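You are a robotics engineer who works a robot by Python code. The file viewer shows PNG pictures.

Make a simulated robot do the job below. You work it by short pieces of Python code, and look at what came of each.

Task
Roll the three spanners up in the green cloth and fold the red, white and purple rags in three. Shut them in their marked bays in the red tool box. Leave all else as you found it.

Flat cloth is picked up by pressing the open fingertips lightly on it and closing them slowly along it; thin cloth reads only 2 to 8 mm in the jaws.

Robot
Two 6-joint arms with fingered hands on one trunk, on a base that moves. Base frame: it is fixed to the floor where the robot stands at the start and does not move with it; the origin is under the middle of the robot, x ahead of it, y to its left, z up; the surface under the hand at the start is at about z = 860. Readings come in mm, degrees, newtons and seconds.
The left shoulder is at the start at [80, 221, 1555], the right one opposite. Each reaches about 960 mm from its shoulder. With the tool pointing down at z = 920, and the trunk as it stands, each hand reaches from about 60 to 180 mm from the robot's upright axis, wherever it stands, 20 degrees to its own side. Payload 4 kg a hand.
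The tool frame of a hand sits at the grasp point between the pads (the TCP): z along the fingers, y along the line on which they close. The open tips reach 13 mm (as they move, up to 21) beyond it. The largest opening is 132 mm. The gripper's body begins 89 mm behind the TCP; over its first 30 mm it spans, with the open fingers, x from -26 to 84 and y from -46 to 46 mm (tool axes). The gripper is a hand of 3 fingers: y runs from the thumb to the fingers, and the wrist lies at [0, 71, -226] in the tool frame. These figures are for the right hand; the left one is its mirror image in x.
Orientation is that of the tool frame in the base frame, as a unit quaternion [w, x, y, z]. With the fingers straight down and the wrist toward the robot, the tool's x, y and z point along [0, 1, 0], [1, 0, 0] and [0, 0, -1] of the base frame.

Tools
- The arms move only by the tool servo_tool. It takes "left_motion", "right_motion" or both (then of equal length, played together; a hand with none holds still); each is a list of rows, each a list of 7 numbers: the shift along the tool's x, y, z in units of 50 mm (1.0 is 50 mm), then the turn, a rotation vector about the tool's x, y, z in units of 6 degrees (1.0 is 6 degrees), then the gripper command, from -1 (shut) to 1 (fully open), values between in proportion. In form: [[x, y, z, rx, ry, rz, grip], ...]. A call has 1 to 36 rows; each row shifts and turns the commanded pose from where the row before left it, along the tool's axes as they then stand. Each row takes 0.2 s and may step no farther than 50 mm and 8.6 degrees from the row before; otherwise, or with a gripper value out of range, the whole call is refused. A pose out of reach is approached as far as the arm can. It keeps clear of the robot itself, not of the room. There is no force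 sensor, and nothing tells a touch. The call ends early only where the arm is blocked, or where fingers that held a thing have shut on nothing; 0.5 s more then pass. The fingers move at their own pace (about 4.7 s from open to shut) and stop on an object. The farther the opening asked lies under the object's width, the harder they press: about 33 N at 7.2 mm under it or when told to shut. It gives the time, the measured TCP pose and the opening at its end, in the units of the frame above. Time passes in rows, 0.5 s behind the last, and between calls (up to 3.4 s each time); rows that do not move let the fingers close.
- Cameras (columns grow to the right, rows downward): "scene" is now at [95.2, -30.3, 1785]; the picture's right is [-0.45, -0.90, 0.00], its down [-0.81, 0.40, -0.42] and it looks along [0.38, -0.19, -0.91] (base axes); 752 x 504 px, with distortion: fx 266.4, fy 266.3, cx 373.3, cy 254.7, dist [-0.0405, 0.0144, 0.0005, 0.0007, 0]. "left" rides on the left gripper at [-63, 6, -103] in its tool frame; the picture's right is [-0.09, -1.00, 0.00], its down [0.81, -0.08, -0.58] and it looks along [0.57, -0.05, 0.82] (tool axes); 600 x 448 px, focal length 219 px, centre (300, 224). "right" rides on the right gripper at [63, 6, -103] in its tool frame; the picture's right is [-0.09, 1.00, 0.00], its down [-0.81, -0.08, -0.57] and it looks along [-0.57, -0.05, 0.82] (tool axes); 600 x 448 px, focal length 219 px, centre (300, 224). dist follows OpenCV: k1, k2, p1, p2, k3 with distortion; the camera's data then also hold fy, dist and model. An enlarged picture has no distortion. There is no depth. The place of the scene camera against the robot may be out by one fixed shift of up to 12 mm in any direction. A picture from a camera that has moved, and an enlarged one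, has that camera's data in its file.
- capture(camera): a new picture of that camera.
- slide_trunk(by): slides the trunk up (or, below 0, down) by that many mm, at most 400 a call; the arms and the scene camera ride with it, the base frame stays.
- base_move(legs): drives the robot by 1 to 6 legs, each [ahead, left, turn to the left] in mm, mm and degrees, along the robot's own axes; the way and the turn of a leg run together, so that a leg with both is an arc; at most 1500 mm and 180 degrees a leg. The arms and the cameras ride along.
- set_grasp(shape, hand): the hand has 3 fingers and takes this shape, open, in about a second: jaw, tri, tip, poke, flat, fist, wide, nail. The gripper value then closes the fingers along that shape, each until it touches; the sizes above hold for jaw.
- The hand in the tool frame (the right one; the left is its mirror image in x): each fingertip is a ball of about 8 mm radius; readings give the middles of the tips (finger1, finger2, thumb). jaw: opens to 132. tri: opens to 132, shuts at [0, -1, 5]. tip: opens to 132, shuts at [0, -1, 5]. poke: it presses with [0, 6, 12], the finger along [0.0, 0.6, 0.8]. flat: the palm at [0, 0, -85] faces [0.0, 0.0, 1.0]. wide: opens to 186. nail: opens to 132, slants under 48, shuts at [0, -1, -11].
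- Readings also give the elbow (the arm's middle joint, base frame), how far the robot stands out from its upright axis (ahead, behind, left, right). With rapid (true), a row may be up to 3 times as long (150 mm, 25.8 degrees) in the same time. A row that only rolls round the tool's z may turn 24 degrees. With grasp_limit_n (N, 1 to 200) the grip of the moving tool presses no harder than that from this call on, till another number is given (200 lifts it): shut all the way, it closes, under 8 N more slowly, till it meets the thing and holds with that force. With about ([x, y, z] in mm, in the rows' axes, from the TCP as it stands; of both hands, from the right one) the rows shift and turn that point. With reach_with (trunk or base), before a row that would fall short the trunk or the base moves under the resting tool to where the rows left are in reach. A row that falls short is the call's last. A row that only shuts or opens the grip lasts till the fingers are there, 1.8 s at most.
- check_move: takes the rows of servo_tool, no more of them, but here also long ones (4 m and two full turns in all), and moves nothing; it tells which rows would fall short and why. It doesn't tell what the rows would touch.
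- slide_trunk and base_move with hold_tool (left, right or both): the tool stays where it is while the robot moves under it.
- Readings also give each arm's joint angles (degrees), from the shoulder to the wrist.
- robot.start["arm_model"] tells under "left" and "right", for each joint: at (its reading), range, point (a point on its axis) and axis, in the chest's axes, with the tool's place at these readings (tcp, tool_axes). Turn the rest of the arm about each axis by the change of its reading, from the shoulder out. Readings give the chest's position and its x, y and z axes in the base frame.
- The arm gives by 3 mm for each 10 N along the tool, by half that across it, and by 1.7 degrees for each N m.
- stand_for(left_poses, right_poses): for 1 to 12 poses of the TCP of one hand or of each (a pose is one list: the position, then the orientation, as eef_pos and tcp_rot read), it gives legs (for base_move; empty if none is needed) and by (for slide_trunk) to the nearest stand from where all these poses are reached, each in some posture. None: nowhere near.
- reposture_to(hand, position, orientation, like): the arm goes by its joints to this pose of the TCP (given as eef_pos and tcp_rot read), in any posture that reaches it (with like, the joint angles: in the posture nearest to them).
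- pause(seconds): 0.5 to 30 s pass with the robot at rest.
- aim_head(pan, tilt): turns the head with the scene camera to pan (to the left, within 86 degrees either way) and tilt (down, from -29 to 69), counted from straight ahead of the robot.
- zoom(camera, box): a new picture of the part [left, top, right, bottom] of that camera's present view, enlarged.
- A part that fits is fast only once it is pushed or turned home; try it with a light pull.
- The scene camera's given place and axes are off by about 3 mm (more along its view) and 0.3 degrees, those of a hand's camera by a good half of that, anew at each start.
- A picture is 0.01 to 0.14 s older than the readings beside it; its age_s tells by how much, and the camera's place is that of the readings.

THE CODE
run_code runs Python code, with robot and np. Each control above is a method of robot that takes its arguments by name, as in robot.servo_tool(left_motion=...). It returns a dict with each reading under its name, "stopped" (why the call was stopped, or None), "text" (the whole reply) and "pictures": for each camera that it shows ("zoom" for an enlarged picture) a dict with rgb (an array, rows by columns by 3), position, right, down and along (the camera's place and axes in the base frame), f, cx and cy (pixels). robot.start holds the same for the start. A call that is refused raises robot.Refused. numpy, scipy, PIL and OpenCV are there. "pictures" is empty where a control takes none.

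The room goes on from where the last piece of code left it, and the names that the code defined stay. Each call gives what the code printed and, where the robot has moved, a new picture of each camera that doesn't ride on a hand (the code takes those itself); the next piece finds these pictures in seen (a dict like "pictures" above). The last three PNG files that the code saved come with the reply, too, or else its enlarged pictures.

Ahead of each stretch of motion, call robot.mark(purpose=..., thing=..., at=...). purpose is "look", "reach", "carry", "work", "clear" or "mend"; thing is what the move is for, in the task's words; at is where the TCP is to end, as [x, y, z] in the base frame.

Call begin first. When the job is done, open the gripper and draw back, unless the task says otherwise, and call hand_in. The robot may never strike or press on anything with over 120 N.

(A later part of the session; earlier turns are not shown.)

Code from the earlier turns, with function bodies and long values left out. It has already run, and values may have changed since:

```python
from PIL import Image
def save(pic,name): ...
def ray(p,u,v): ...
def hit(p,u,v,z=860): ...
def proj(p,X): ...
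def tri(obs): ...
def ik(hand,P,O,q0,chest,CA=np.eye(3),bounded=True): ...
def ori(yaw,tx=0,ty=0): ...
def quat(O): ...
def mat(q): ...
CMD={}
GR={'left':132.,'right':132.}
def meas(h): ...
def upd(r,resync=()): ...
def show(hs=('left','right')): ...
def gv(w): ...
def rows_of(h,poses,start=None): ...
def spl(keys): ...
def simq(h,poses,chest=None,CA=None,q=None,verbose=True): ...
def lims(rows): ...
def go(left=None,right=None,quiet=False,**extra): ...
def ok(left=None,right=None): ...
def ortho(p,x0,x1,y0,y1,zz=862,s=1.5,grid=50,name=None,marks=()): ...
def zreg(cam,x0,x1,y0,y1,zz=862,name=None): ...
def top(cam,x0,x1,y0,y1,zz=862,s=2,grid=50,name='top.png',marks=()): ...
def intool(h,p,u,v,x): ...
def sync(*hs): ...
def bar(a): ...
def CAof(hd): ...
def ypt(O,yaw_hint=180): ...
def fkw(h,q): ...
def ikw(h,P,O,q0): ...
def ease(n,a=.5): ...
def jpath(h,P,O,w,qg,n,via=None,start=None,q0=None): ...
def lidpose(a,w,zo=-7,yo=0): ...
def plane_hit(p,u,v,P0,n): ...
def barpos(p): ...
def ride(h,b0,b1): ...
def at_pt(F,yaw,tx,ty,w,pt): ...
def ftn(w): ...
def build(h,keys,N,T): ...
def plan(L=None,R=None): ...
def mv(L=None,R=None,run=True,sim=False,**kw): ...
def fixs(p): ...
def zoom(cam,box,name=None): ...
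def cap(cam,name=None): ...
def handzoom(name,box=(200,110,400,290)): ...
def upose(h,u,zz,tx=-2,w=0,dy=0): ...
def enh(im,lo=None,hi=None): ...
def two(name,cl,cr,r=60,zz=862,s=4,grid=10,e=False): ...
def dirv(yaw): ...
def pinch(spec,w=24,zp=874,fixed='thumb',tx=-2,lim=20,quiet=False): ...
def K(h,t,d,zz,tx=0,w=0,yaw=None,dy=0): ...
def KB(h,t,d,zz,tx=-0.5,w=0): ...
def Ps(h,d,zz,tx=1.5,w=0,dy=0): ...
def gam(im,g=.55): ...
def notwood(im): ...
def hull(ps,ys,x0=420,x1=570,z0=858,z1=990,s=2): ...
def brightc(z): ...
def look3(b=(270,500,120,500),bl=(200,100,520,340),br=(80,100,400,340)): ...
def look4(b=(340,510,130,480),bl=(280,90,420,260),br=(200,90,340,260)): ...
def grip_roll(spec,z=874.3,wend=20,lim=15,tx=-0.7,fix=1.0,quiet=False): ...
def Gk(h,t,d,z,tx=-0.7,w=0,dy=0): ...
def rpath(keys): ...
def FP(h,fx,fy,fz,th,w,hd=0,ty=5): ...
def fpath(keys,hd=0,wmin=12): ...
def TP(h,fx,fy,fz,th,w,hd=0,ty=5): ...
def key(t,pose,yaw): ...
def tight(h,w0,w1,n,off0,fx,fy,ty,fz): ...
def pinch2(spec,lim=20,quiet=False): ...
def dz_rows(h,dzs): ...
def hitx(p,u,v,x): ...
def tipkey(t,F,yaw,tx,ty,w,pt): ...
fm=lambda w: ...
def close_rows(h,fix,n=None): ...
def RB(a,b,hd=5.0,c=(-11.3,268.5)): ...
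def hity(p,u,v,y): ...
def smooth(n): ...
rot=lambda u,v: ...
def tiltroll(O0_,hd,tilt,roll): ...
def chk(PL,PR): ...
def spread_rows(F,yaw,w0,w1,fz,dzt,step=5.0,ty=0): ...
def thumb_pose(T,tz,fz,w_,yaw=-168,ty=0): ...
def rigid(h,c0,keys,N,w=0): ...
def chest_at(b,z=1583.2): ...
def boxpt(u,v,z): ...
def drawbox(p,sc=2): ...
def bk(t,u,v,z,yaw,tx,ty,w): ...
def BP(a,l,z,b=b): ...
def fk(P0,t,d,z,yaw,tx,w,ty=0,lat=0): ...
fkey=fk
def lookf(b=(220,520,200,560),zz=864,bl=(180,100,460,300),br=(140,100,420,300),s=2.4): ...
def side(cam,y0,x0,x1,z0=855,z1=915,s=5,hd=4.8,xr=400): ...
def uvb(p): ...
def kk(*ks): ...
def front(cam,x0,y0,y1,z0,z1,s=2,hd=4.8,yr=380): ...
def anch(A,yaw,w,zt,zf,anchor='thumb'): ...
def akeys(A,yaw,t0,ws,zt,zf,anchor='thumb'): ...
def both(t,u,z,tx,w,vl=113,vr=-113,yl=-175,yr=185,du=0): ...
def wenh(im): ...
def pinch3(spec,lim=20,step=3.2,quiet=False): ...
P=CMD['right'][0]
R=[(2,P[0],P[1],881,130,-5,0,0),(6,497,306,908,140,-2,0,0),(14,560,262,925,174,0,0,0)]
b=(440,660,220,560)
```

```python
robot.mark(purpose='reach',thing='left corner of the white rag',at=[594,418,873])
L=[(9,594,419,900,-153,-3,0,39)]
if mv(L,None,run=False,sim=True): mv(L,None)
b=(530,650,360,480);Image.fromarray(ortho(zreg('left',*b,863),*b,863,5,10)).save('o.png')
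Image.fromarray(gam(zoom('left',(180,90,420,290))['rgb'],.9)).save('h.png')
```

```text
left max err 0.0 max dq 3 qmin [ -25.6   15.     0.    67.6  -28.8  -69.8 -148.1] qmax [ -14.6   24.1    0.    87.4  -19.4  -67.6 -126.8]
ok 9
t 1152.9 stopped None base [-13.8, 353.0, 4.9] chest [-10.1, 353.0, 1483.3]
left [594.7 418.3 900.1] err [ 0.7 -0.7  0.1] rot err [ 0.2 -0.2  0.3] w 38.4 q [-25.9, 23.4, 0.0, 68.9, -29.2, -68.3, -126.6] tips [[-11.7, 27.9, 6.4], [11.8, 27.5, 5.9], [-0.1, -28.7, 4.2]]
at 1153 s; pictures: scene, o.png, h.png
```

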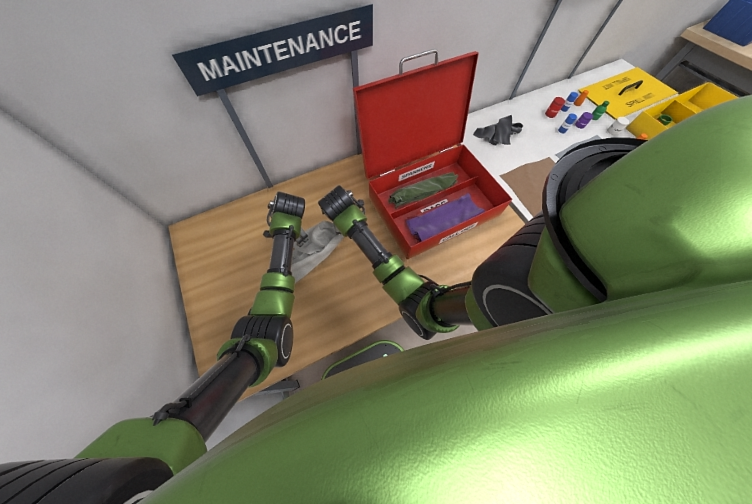

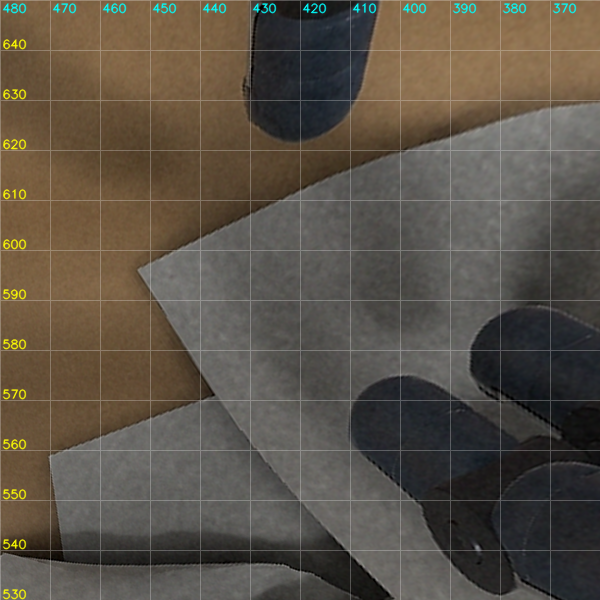

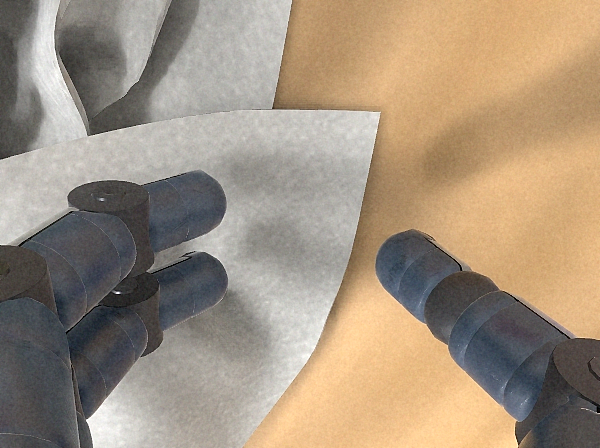

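```python
r=pinch3({'left':dict(E=(610,427),yaw=-154,w=38,anchor='fingers',gap=11,th=3.2,press=2.8)},lim=25)
Image.fromarray(gam(zoom('left',(235,115,375,245))['rgb'],.9)).save('h.png')
```

```text
ok 3
t 1157.2 stopped None base [-13.8, 353.0, 4.9] chest [-10.5, 353.3, 1483.3]
left [580.8 411.7 872.4] err [ 1.1 -0.5 -0. ] rot err [ 0.2 -0.2  0.2] w 9.7 q [-25.3, 24.5, 0.0, 63.3, -24.9, -66.7, -127.7] tips [[-11.9, 6.4, 2.0], [11.8, 6.0, 2.0], [0.3, -5.1, -0.5]]
at 1157 s; pictures: scene, h.png
```

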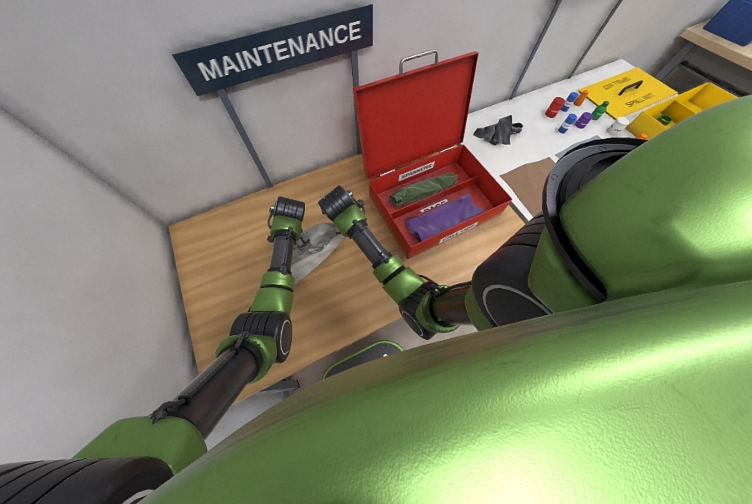

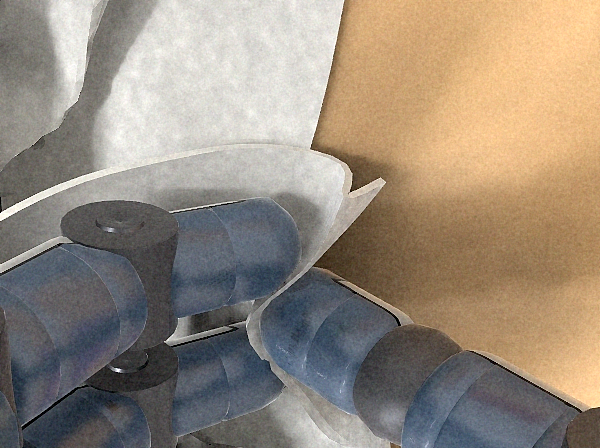

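```python
robot.mark(purpose='work',thing='white rag, spread it',at=[540,480,1195])
L=[(2,580,412,882,-154,-7,0,0),(7,566,432,945,-162,-2,0,0),(14,545,468,1060,-173,6,0,0),(22,535,484,1195,-175,14,0,0)]
R=[(2,560,262,927,174,0,0,0),(7,562,262,960,178,1,0,0),(14,558,277,1060,183,6,0,0),(22,552,287,1195,185,14,0,0)]
if mv(L,R,run=False,sim=True): mv(L,R)
a=zoom('left',(160,40,500,330))['rgb'];c=zoom('right',(100,40,440,330))['rgb']
Image.fromarray(np.hstack([gam(a,.9),gam(c,.9)])).save('h.png')
Image.fromarray(front('scene',543,180,580,820,1230)).save('h2.png')
```

```text
left max err 0.0 max dq 5 qmin [ -25.7   12.1    0.    63.1  -25.7  -92.5 -167.9] qmax [ -21.    24.8    0.   126.4  -16.6  -66.6 -127.9]
right max err 0.0 max dq 2 qmin [ -16.6    7.2    0.    94.9  -16.4  -92.5 -170.8] qmax [ -12.2   17.2    0.   128.2  -11.7  -65.5 -154.5]
ok 22
t 1162.6 stopped None base [-13.8, 353.0, 4.9] chest [-10.5, 353.7, 1483.3]
left [ 534.2  482.6 1194.3] err [-0.8 -1.4 -0.7] rot err [ 0.  -0.1  0.2] w 7.2 q [-21.7, 17.8, 0.0, 127.4, -17.8, -92.9, -167.6] tips [[-12.9, 6.5, 2.8], [12.4, 6.0, 2.4], [0.4, -5.3, 0.0]]
right [ 551.2  287.4 1195.2] err [-0.8  0.4  0.2] rot err [0.  0.2 0.1] w 9.3 q [-16.9, 17.0, 0.0, 129.2, -13.4, -93.3, -170.8] tips [[12.0, 6.9, 3.0], [-11.6, 7.9, 3.1], [-0.3, -6.1, -0.7]]
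at 1163 s; pictures: scene, h.png, h2.png
```

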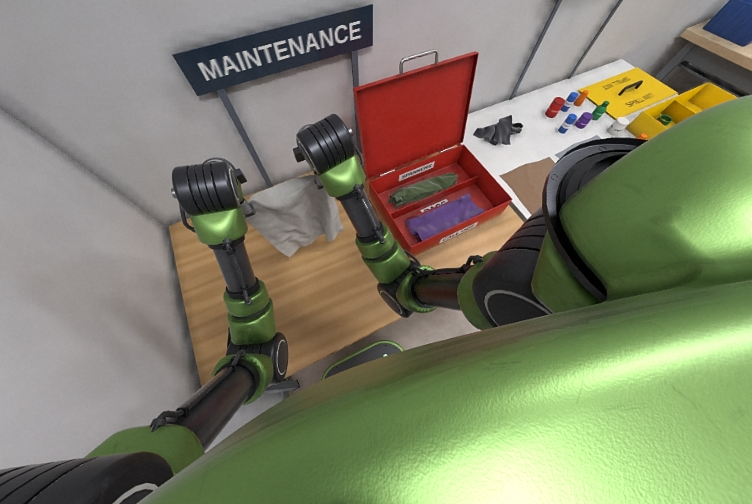

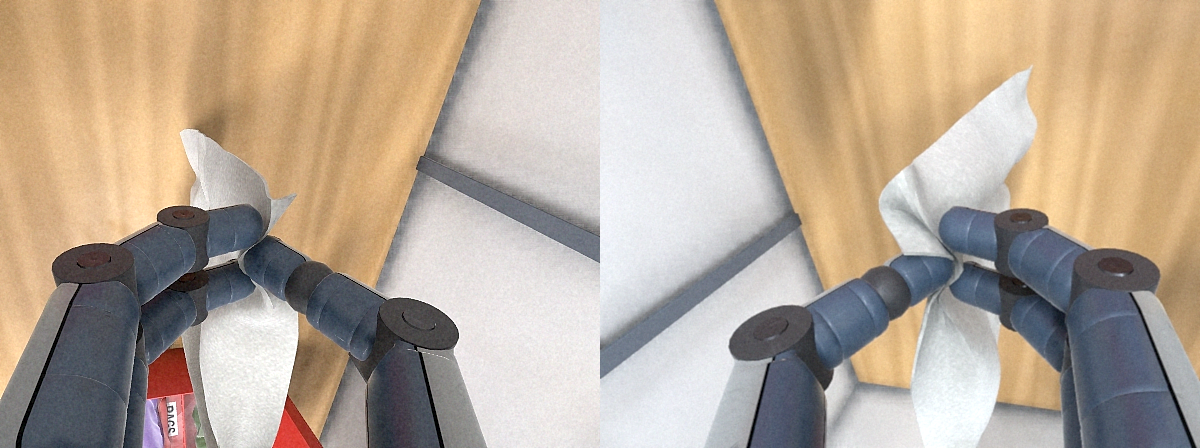

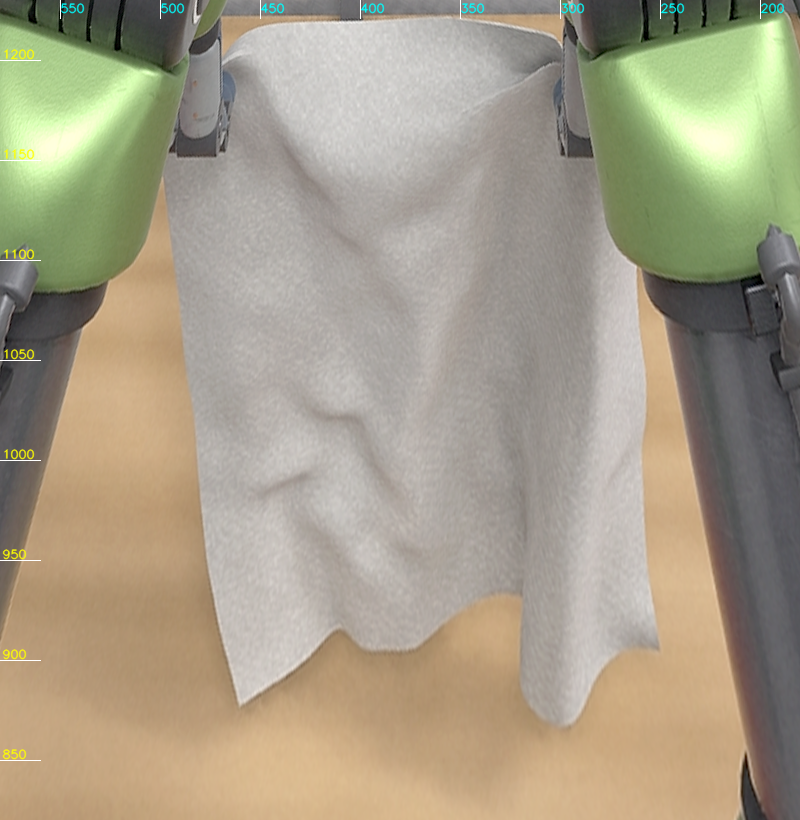

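```python
L=[(5,534,492,1195,-175,14,0,0)];R=[(5,553,276,1195,185,14,0,0)]
if mv(L,R,run=False): mv(L,R)
a=zoom('left',(160,40,500,330))['rgb'];c=zoom('right',(100,40,440,330))['rgb']
Image.fromarray(np.hstack([gam(a,1.1),gam(c,1.1)])).save('h.png')
Image.fromarray(front('scene',543,180,580,820,1230)).save('h2.png')
```

```text
ok 5
t 1167.3 stopped None base [-13.8, 353.0, 4.9] chest [-10.5, 353.7, 1483.3]
left [ 533.2  488.7 1194.8] err [-0.8 -3.3 -0.2] rot err [-0.1  0.   0.2] w 7.2 q [-20.8, 17.6, 0.0, 127.9, -16.9, -93.1, -168.1] tips [[-12.9, 6.5, 2.8], [12.4, 6.0, 2.4], [0.4, -5.3, 0.0]]
right [ 552.6  278.2 1195.2] err [-0.4  2.2  0.2] rot err [0.1 0.3 0.2] w 9.3 q [-15.4, 16.8, 0.0, 129.5, -12.1, -93.3, -171.6] tips [[12.0, 6.9, 3.0], [-11.6, 7.9, 3.1], [-0.3, -6.1, -0.7]]
at 1168 s; pictures: scene, h.png, h2.png
```

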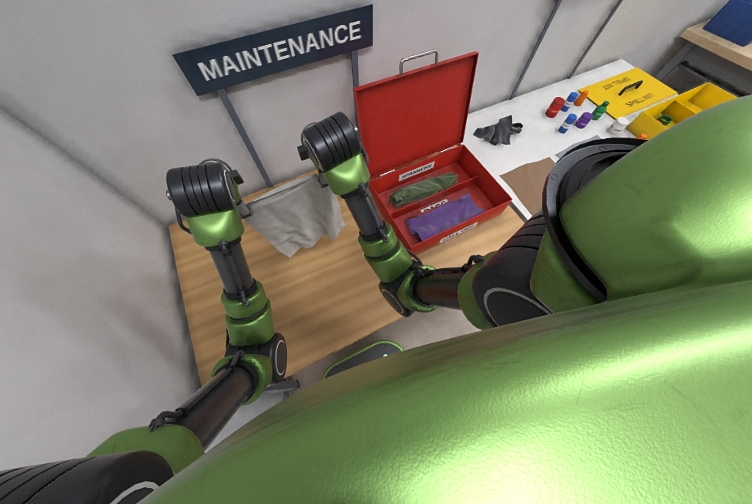

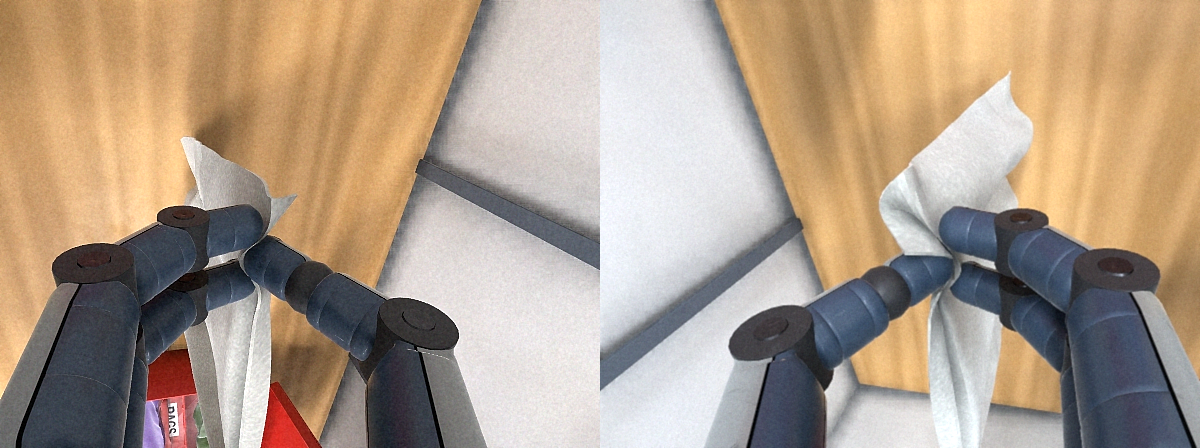

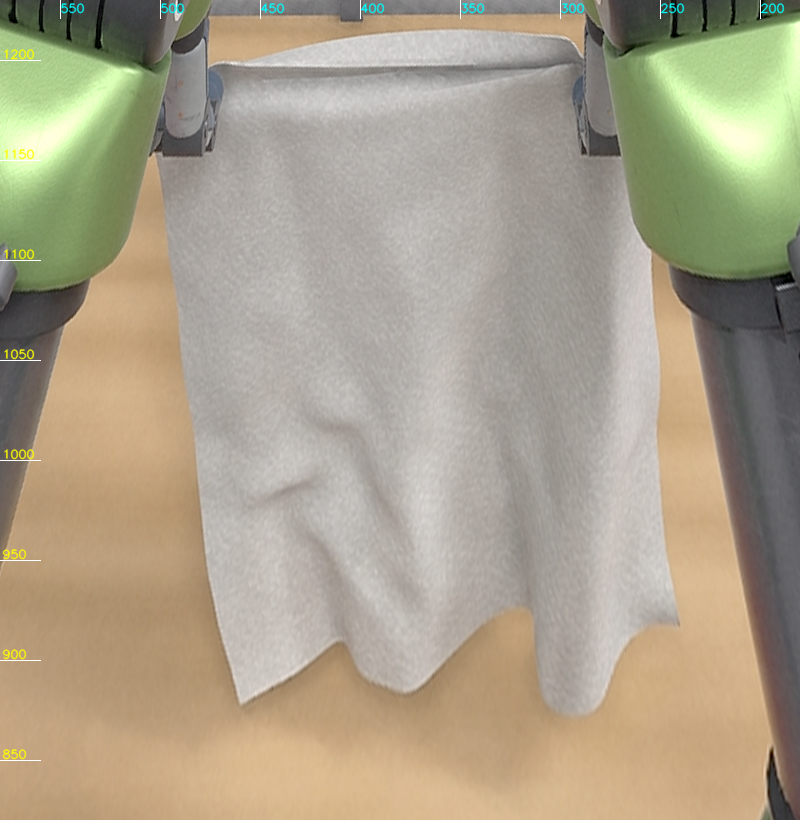

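```python
RL0=np.array([534.4,487.8,0]);RR0=np.array([552.6,280.2,0])
ks=[(2,8,1200,14),(6,62,1200,14),(9,58,1180,13),(13,8,1140,12),(18,-65,1065,12),(23,-145,982,13),(28,-205,925,14),(31,-232,903,14)]
L=[fkey(RL0,t,d,z,-175,tx,0) for t,d,z,tx in ks];R=[fkey(RR0,t,d,z,185,tx,0) for t,d,z,tx in ks]
if mv(L,R,run=False,sim=True): mv(L,R)
def lookw(b=(220,520,200,560),zz=864,bl=(180,100,460,300),br=(140,100,420,300),s=2.4):
    a=zoom('left',bl)['rgb'];c=zoom('right',br)['rgb']
    Image.fromarray(np.hstack([gam(a,1.1),gam(c,1.1)])).save('h.png')
    p=zreg('scene',*b,zz);Image.fromarray(gam(ortho(p,*b,zz,s,25),1.4)).save('o2.png')
lookw(b=(280,660,190,560),bl=(200,60,560,340),br=(40,60,400,340),s=2.3)
```

```text
left max err 0.0 max dq 4 qmin [ -47.2  -30.8    0.   115.   -45.3  -92.9 -168.8] qmax [ -17.8   25.2    0.   127.5  -14.3  -56.5 -118.6]
right max err 0.0 max dq 4 qmin [ -38.5  -34.5    0.   116.7  -41.4  -92.9 -171.9] qmax [ -13.3   24.2    0.   129.4  -10.5  -49.3 -125.1]
ok 31
t 1175.0 stopped None base [-13.8, 353.0, 4.9] chest [-13.6, 353.5, 1483.3]
left [303.6 466.8 901.7] err [ 0.4 -1.6 -1.3] rot err [0.  0.  0.3] w 7.2 q [-47.9, -30.7, 0.0, 120.7, -45.8, -57.5, -117.6] tips [[-12.9, 6.5, 2.8], [12.4, 6.0, 2.4], [0.4, -5.3, 0.0]]
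right [320.9 260.7 903.1] err [-0.5 -0.1  0.1] rot err [-0.1  0.3 -0.2] w 9.3 q [-39.1, -34.6, 0.0, 123.0, -41.6, -50.1, -124.8] tips [[12.0, 6.9, 3.0], [-11.6, 7.9, 3.1], [-0.3, -6.1, -0.7]]
at 1175 s; pictures: scene, h.png, o2.png
```

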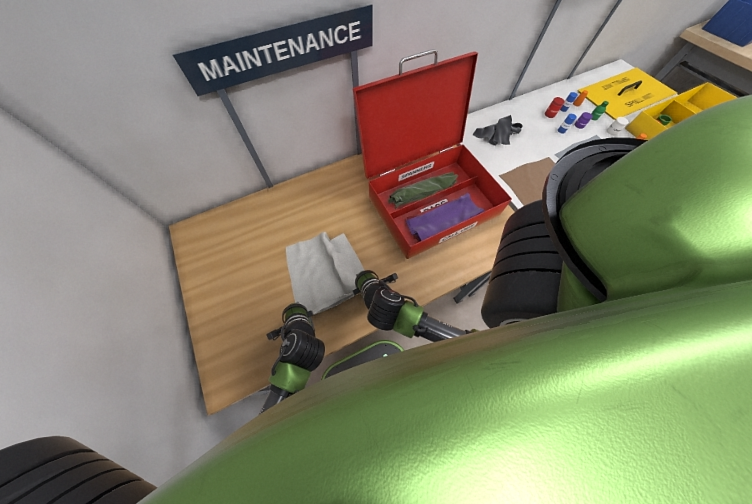

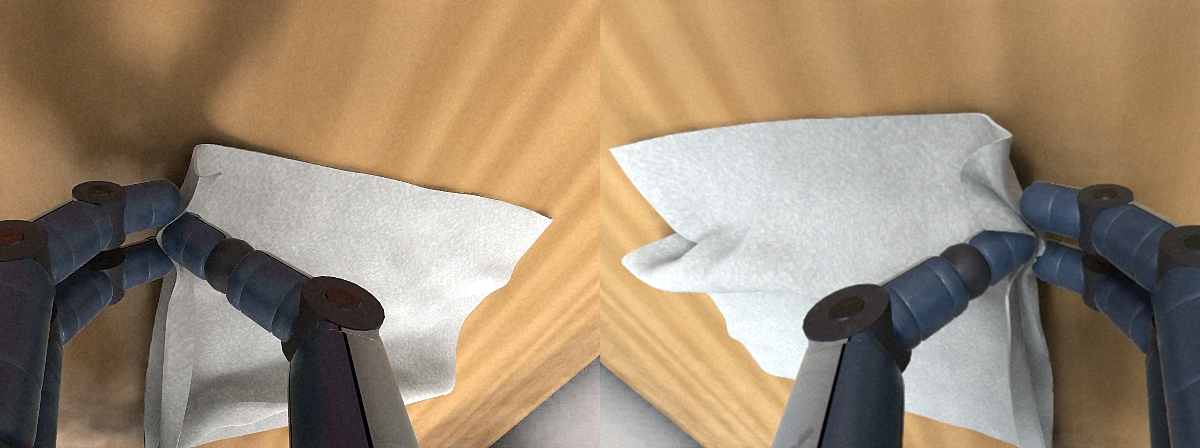

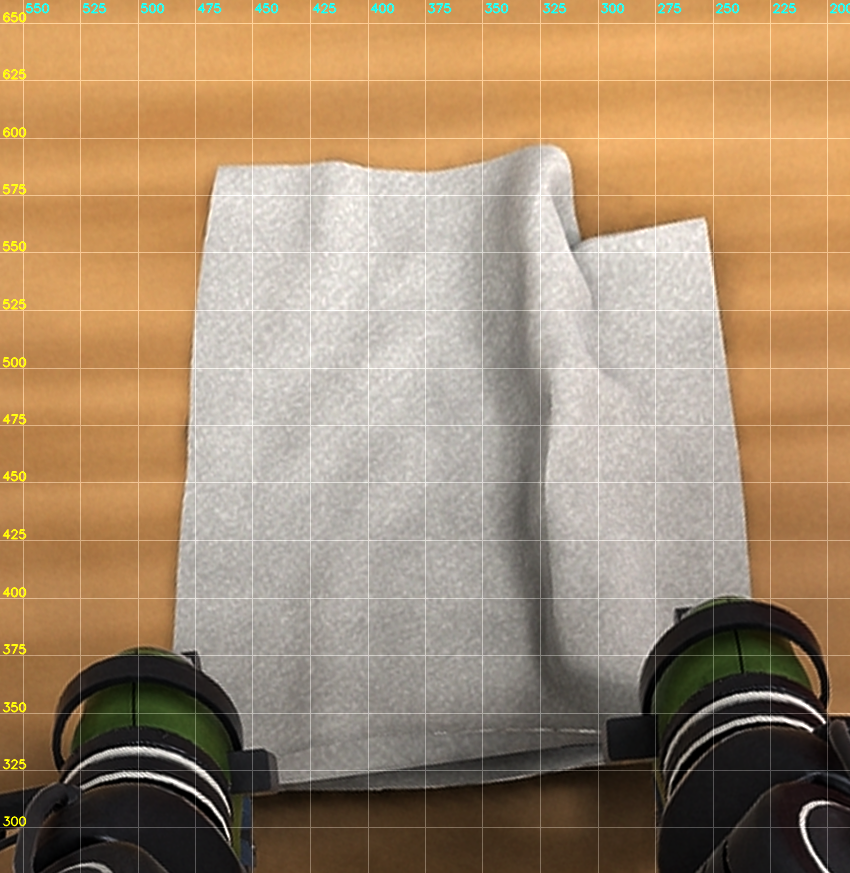

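```python
RL0=CMD['left'][0].copy();RR0=CMD['right'][0].copy()
ks=[(3,-9,885,22,0),(7,-14,880,8,18),(13,-52,878.5,0,19),(15,-55,892,0,22)]
L=[fkey(RL0,t,d,z,-175,tx,w) for t,d,z,tx,w in ks];R=[fkey(RR0,t,d,z,185,tx,w) for t,d,z,tx,w in ks]
L+=[(21,390,455,925,-177,0,0,40),(27,515,446,905,-180,-1,0,50)];R+=[(21,390,262,925,183,0,0,40),(27,500,270,905,183,-1,0,50)]
if mv(L,R,run=False,sim=True): mv(L,R)
lookw(b=(230,640,190,560),bl=(40,60,460,340),br=(140,60,560,340),s=2.2)
```

```text
left max err 0.0 max dq 8 qmin [ -56.   -33.     0.    91.8  -61.   -68.1 -159.3] qmax [ -23.2    6.9    0.   123.7  -13.   -55.8 -100.2]
right max err 0.0 max dq 11 qmin [ -47.4  -37.2    0.   101.1  -60.5  -65.7 -161.5] qmax [ -14.8   -1.     0.   125.9  -11.6  -47.4 -103.1]
ok 27
t 1181.0 stopped None base [-13.8, 353.0, 4.9] chest [-10.9, 353.5, 1483.3]
left [515.4 444.8 904.3] err [ 0.4 -1.2 -0.7] rot err [0.1 0.1 0.3] w 49.7 q [-23.7, 6.2, 0.0, 93.1, -13.6, -62.4, -158.6] tips [[-11.5, 33.0, 4.7], [11.6, 33.1, 5.4], [-0.2, -33.9, 3.7]]
right [500.  269.9 905.3] err [ 0.  -0.1  0.3] rot err [0.3 0.1 0.1] w 49.5 q [-15.0, -2.0, 0.0, 102.6, -11.5, -63.1, -161.4] tips [[12.6, 33.2, 5.2], [-11.1, 33.6, 4.7], [-0.3, -34.5, 3.6]]
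at 1181 s; pictures: scene, h.png, o2.png
```

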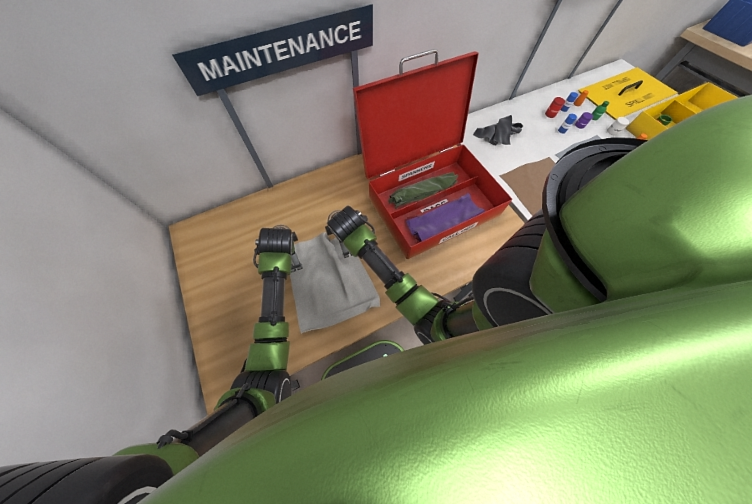

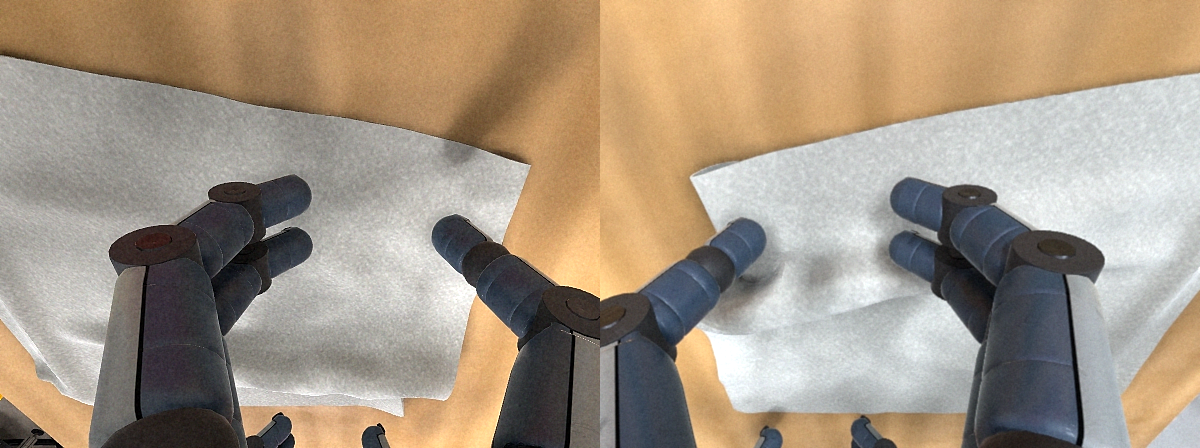

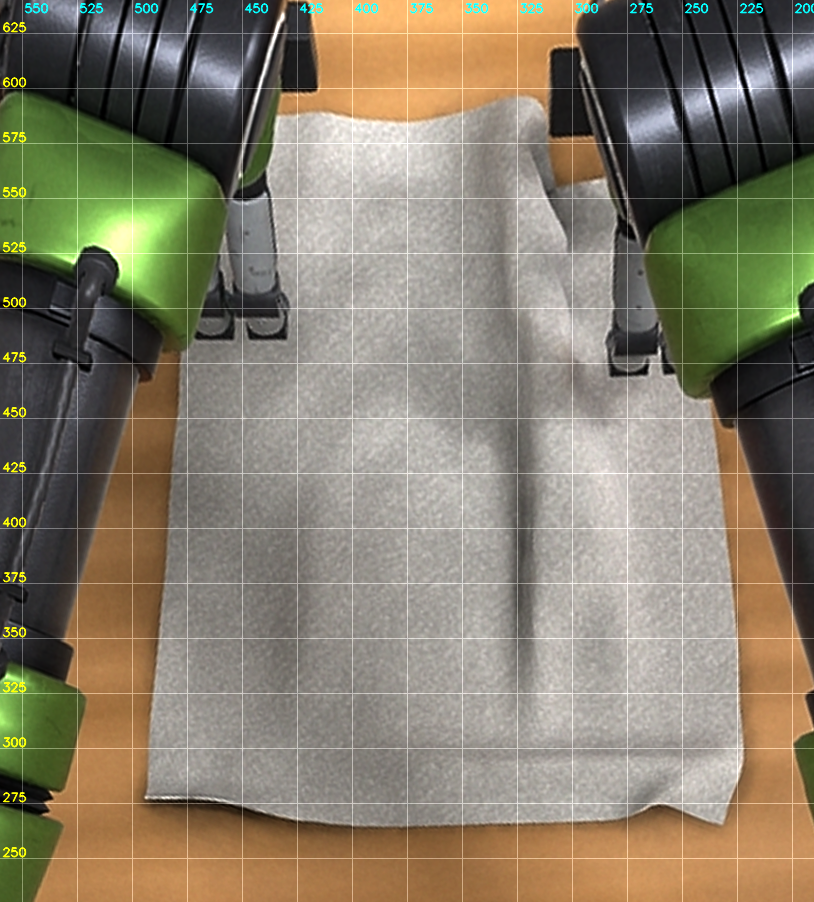

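```python
robot.mark(purpose='work',thing='white rag, smooth it flat',at=[515,463,874])
L=[(3,520,446,882,-180,-1,0,50),(5,520,446,874,-180,-1,0,50),(14,519,464,874,-176.5,-1,0,50),(15,519,464,874,-176.5,-1,0,50),(18,530,470,895,-176,-2,0,44)]
R=[(3,502,269,882,183,-1,0,50),(5,502,269,873.6,183,-1,0,50),(14,503,240,873.6,176,-1,0,50),(15,503,240,873.6,176,-1,0,50),(18,515,240,895,177,-2,0,44)]
L+=[(23,572,470,902,-179,-4,0,38)];R+=[(23,555,240,902,179,-4,0,38)]
if mv(L,R,run=False,sim=True): mv(L,R)
lookw(b=(230,640,170,540),bl=(100,70,440,320),br=(160,70,500,320),s=2.2)
two('o.png',(565,465),(555,242),r=50,zz=863,s=5,grid=10)
```

```text
left max err 0.0 max dq 3 qmin [ -23.2    6.6    0.    79.7  -14.8  -61.9 -163.7] qmax [ -18.1   16.2    0.    90.4   -9.5  -56.9 -156.1]
right max err 0.0 max dq 3 qmin [ -14.8   -2.     0.    91.4  -14.8  -64.1 -164. ] qmax [  -8.7    7.4    0.   100.    -9.4  -57.8 -156. ]
ok 23
t 1186.3 stopped None base [-13.8, 353.0, 4.9] chest [-10.6, 353.5, 1483.3]
left [572.6 468.5 901.8] err [ 0.6 -1.5 -0.2] rot err [-0.1  0.1  0.1] w 38.0 q [-18.4, 15.6, 0.0, 80.9, -9.7, -61.5, -163.4] tips [[-11.9, 26.7, 5.2], [11.7, 25.4, 5.1], [0.0, -27.8, 3.7]]
right [554.5 239.7 902.6] err [-0.5 -0.3  0.6] rot err [ 0.   0.1 -0.1] w 38.9 q [-8.8, 6.7, 0.0, 92.7, -9.5, -64.6, -163.9] tips [[12.4, 26.7, 5.4], [-12.4, 26.4, 5.1], [-0.1, -27.8, 3.9]]
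at 1186 s; pictures: scene, h.png, o2.png, o.png
```

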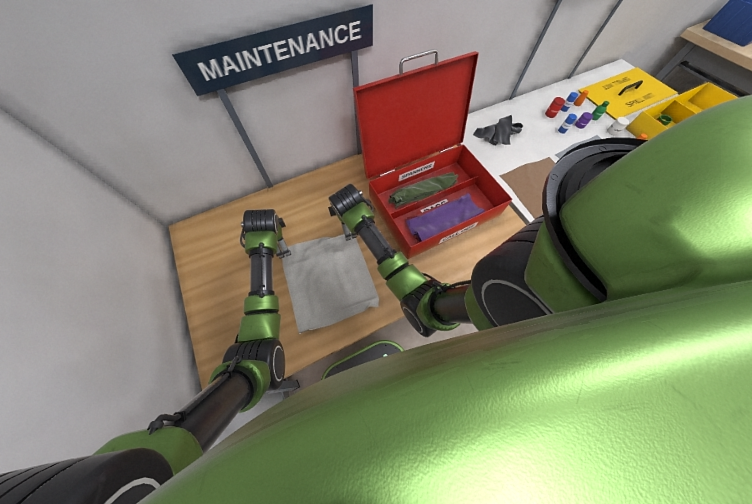

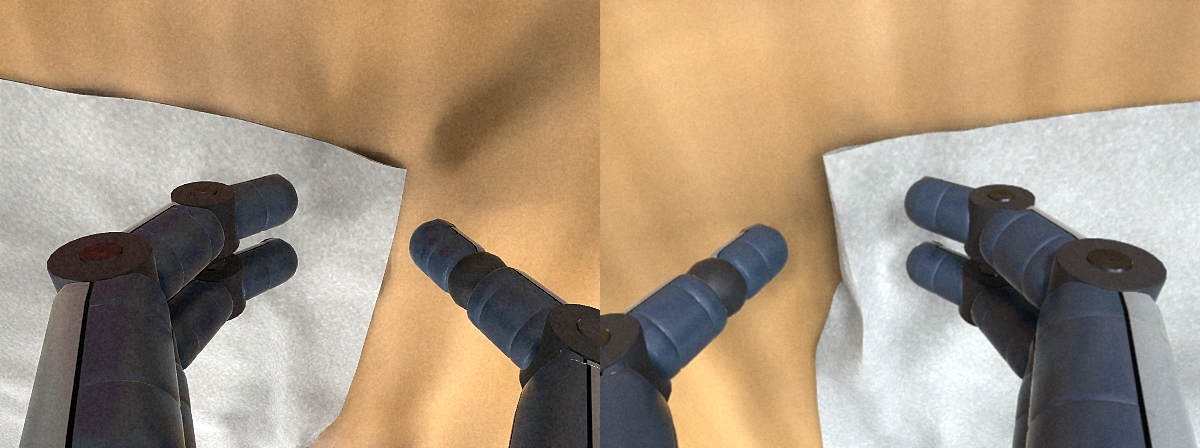

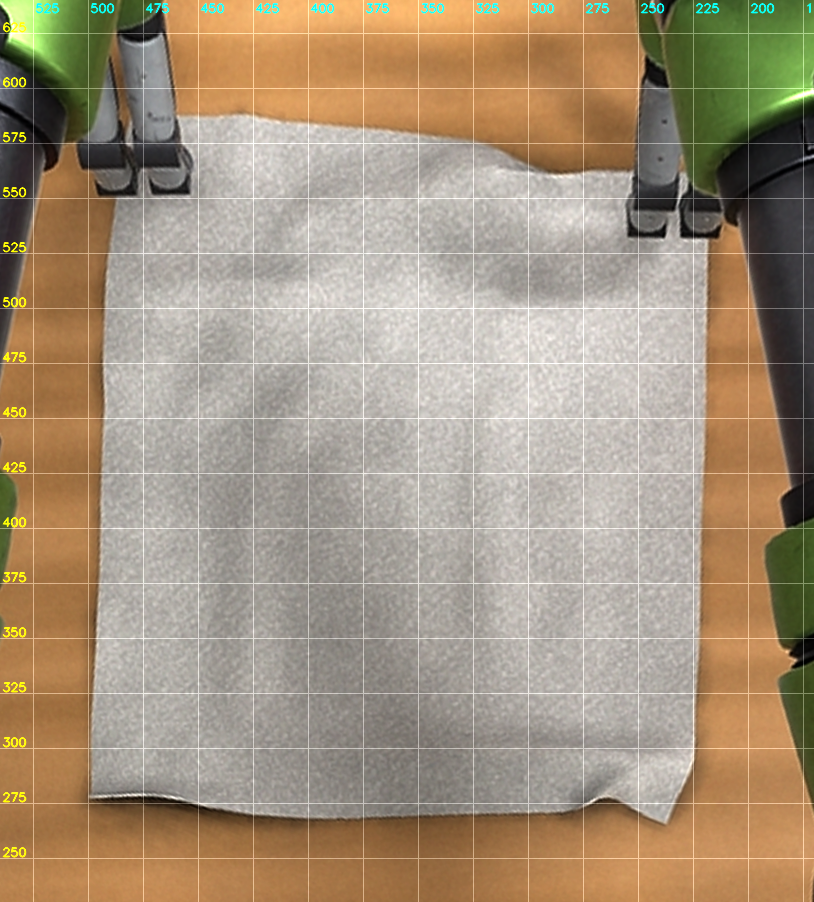

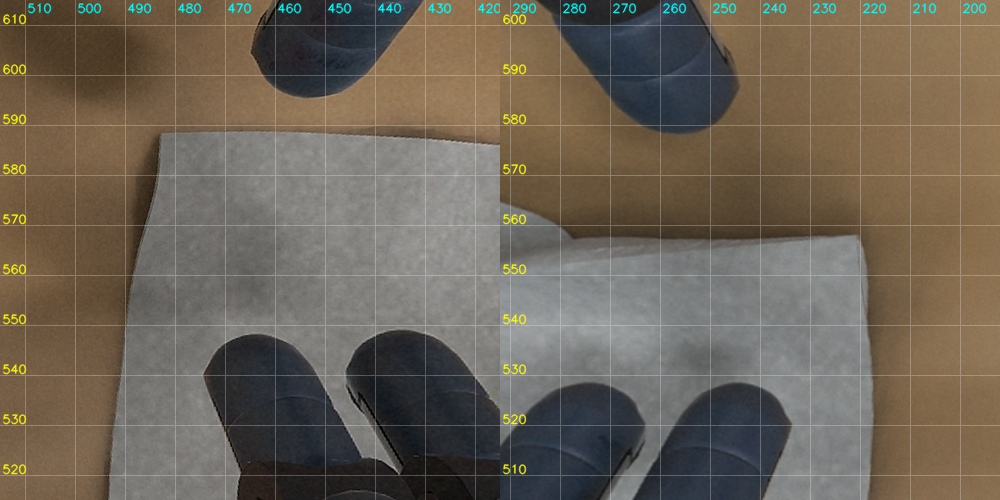

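```python
robot.mark(purpose='reach',thing='far corners of the white rag',at=[571,458,873])
r=pinch3({'left':dict(E=(588.5,458),yaw=-180,w=36,anchor='fingers',gap=11,th=2.2,press=2.8),'right':dict(E=(557.5,246),yaw=180,w=29,anchor='fingers',gap=11,th=2.8,press=2.8)},lim=25)
Image.fromarray(np.hstack([gam(zoom('left',(235,115,375,245))['rgb'],1),gam(zoom('right',(225,115,365,245))['rgb'],1)])).save('h.png')
```

```text
ok 3
t 1190.7 stopped None base [-13.8, 353.0, 4.9] chest [-10.9, 353.4, 1483.3]
left [557.2 456.8 872.2] err [ 0.5 -1.2  0.3] rot err [ 0.3 -0.2  0.3] w 7.8 q [-19.9, 15.3, 0.0, 76.6, -10.1, -59.5, -162.1] tips [[-12.4, 5.9, 1.8], [11.8, 6.5, 1.7], [-0.3, -4.0, 0.3]]
right [533.2 245.6 873.7] err [ 0.4 -0.4  1.5] rot err [-0.1 -0.1  0. ] w 6.7 q [-9.8, 5.8, 0.0, 89.5, -8.8, -63.8, -163.7] tips [[11.7, 6.4, 3.3], [-12.1, 6.9, 2.8], [0.5, -5.2, 0.2]]
at 1191 s; pictures: scene, h.png
```

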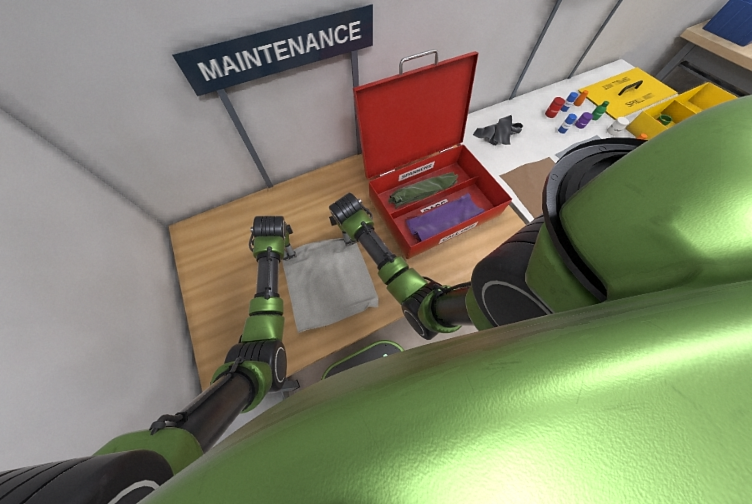

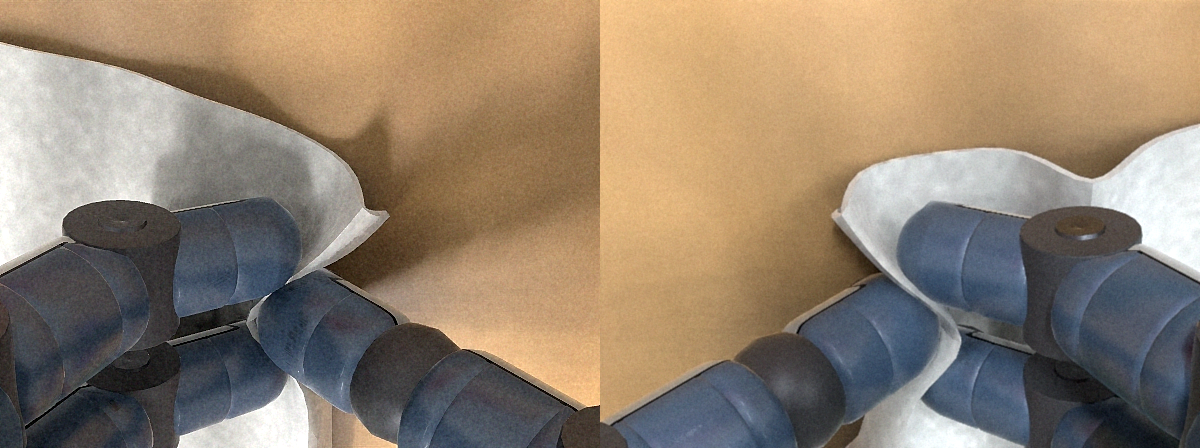

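```python
robot.mark(purpose='work',thing='white rag, far third',at=[436,461,886])
dv=np.array([np.cos(np.radians(-1.5)),np.sin(np.radians(-1.5)),0])
RL0=CMD['left'][0].copy();RR0=CMD['right'][0].copy()
ks=[(2,-2,882,-4),(5,-20,902,4),(9,-56,910,15),(13,-96,902,20),(16,-119,886,20)]
L=[fkey(RL0,t,d,z,-180,tx,0,lat=-d*.02) for t,d,z,tx in ks];R=[fkey(RR0,t,d*.71,882+(z-882)*.8,180,tx,0,lat=-d*.0) for t,d,z,tx in ks]
if mv(L,R,run=False,sim=True): mv(L,R)
lookw(b=(250,560,180,540),bl=(150,70,450,300),br=(150,70,450,300),s=2.5)
```

```text
left max err 0.0 max dq 4 qmin [ -30.   -16.     0.    77.1  -36.5  -59.1 -162.6] qmax [ -19.7   15.2    0.   106.2   -9.7  -38.3 -136.6]
right max err 0.0 max dq 3 qmin [ -21.   -20.2    0.    90.1  -38.   -62.6 -163.5] qmax [  -9.8    5.3    0.   109.6   -9.2  -37.8 -134.6]
ok 16
t 1194.5 stopped None base [-13.8, 353.0, 4.9] chest [-12.8, 353.5, 1483.3]
left [437.9 461.9 885.8] err [ 0.1 -1.6 -0.2] rot err [-0.   0.1  0.1] w 7.2 q [-30.6, -16.2, 0.0, 106.1, -37.0, -38.8, -135.9] tips [[-12.2, 6.1, 2.9], [12.4, 6.5, 2.8], [-0.3, -4.0, 0.3]]
right [448.1 247.8 885.5] err [-0.2 -0.4  0.3] rot err [0.1 0.  0. ] w 6.0 q [-21.2, -20.7, 0.0, 109.4, -38.2, -37.9, -134.4] tips [[11.7, 6.4, 3.3], [-11.8, 6.1, 3.1], [0.4, -4.1, 0.4]]
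at 1195 s; pictures: scene, h.png, o2.png
```

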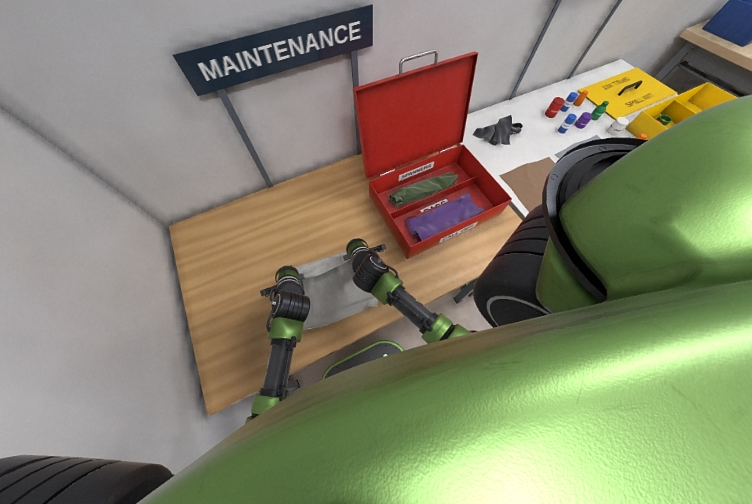

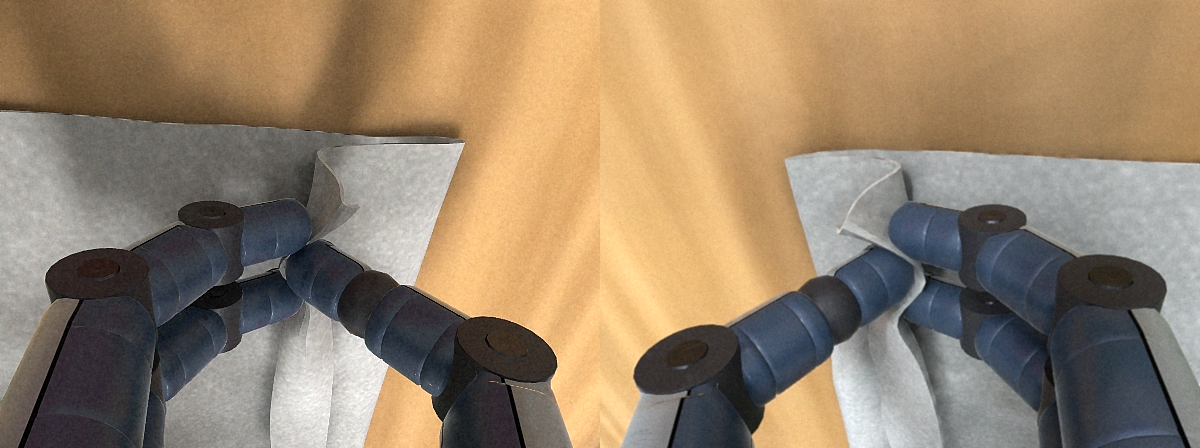

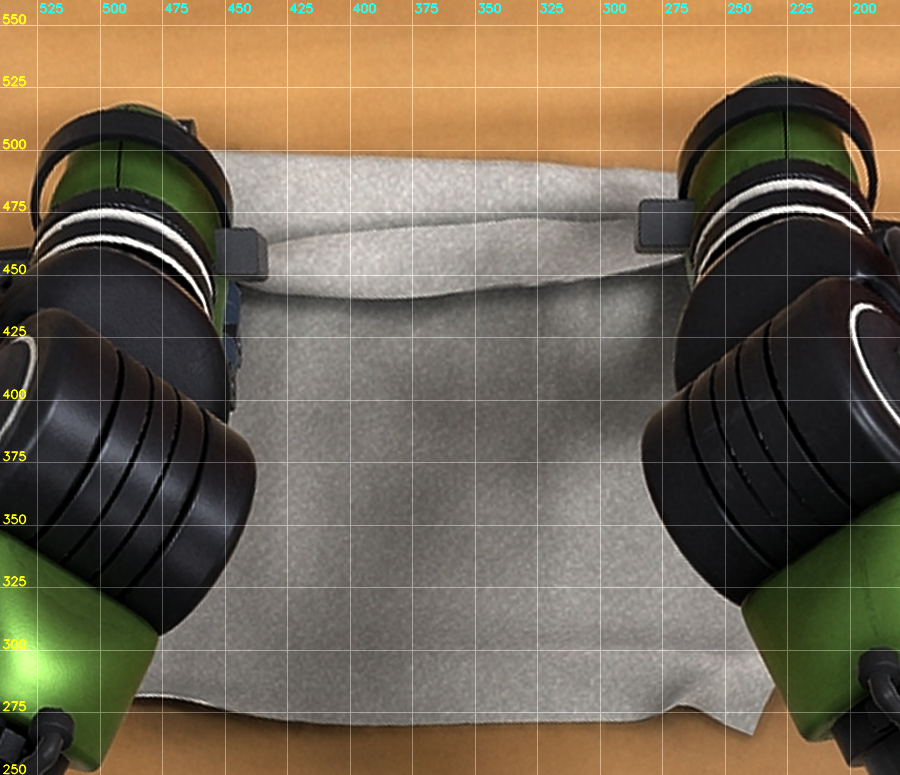

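```python
import inspect
lookw()
p=cap('scene');Image.fromarray(p['rgb']).save('s.png')
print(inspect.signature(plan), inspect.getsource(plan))
```

```text
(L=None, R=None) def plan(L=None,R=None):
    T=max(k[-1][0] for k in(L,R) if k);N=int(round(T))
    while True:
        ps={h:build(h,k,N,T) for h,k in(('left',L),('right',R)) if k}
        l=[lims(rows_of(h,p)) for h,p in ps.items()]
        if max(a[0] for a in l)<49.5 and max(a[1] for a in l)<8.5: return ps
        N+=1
at 1195 s; pictures: h.png, o2.png, s.png
```

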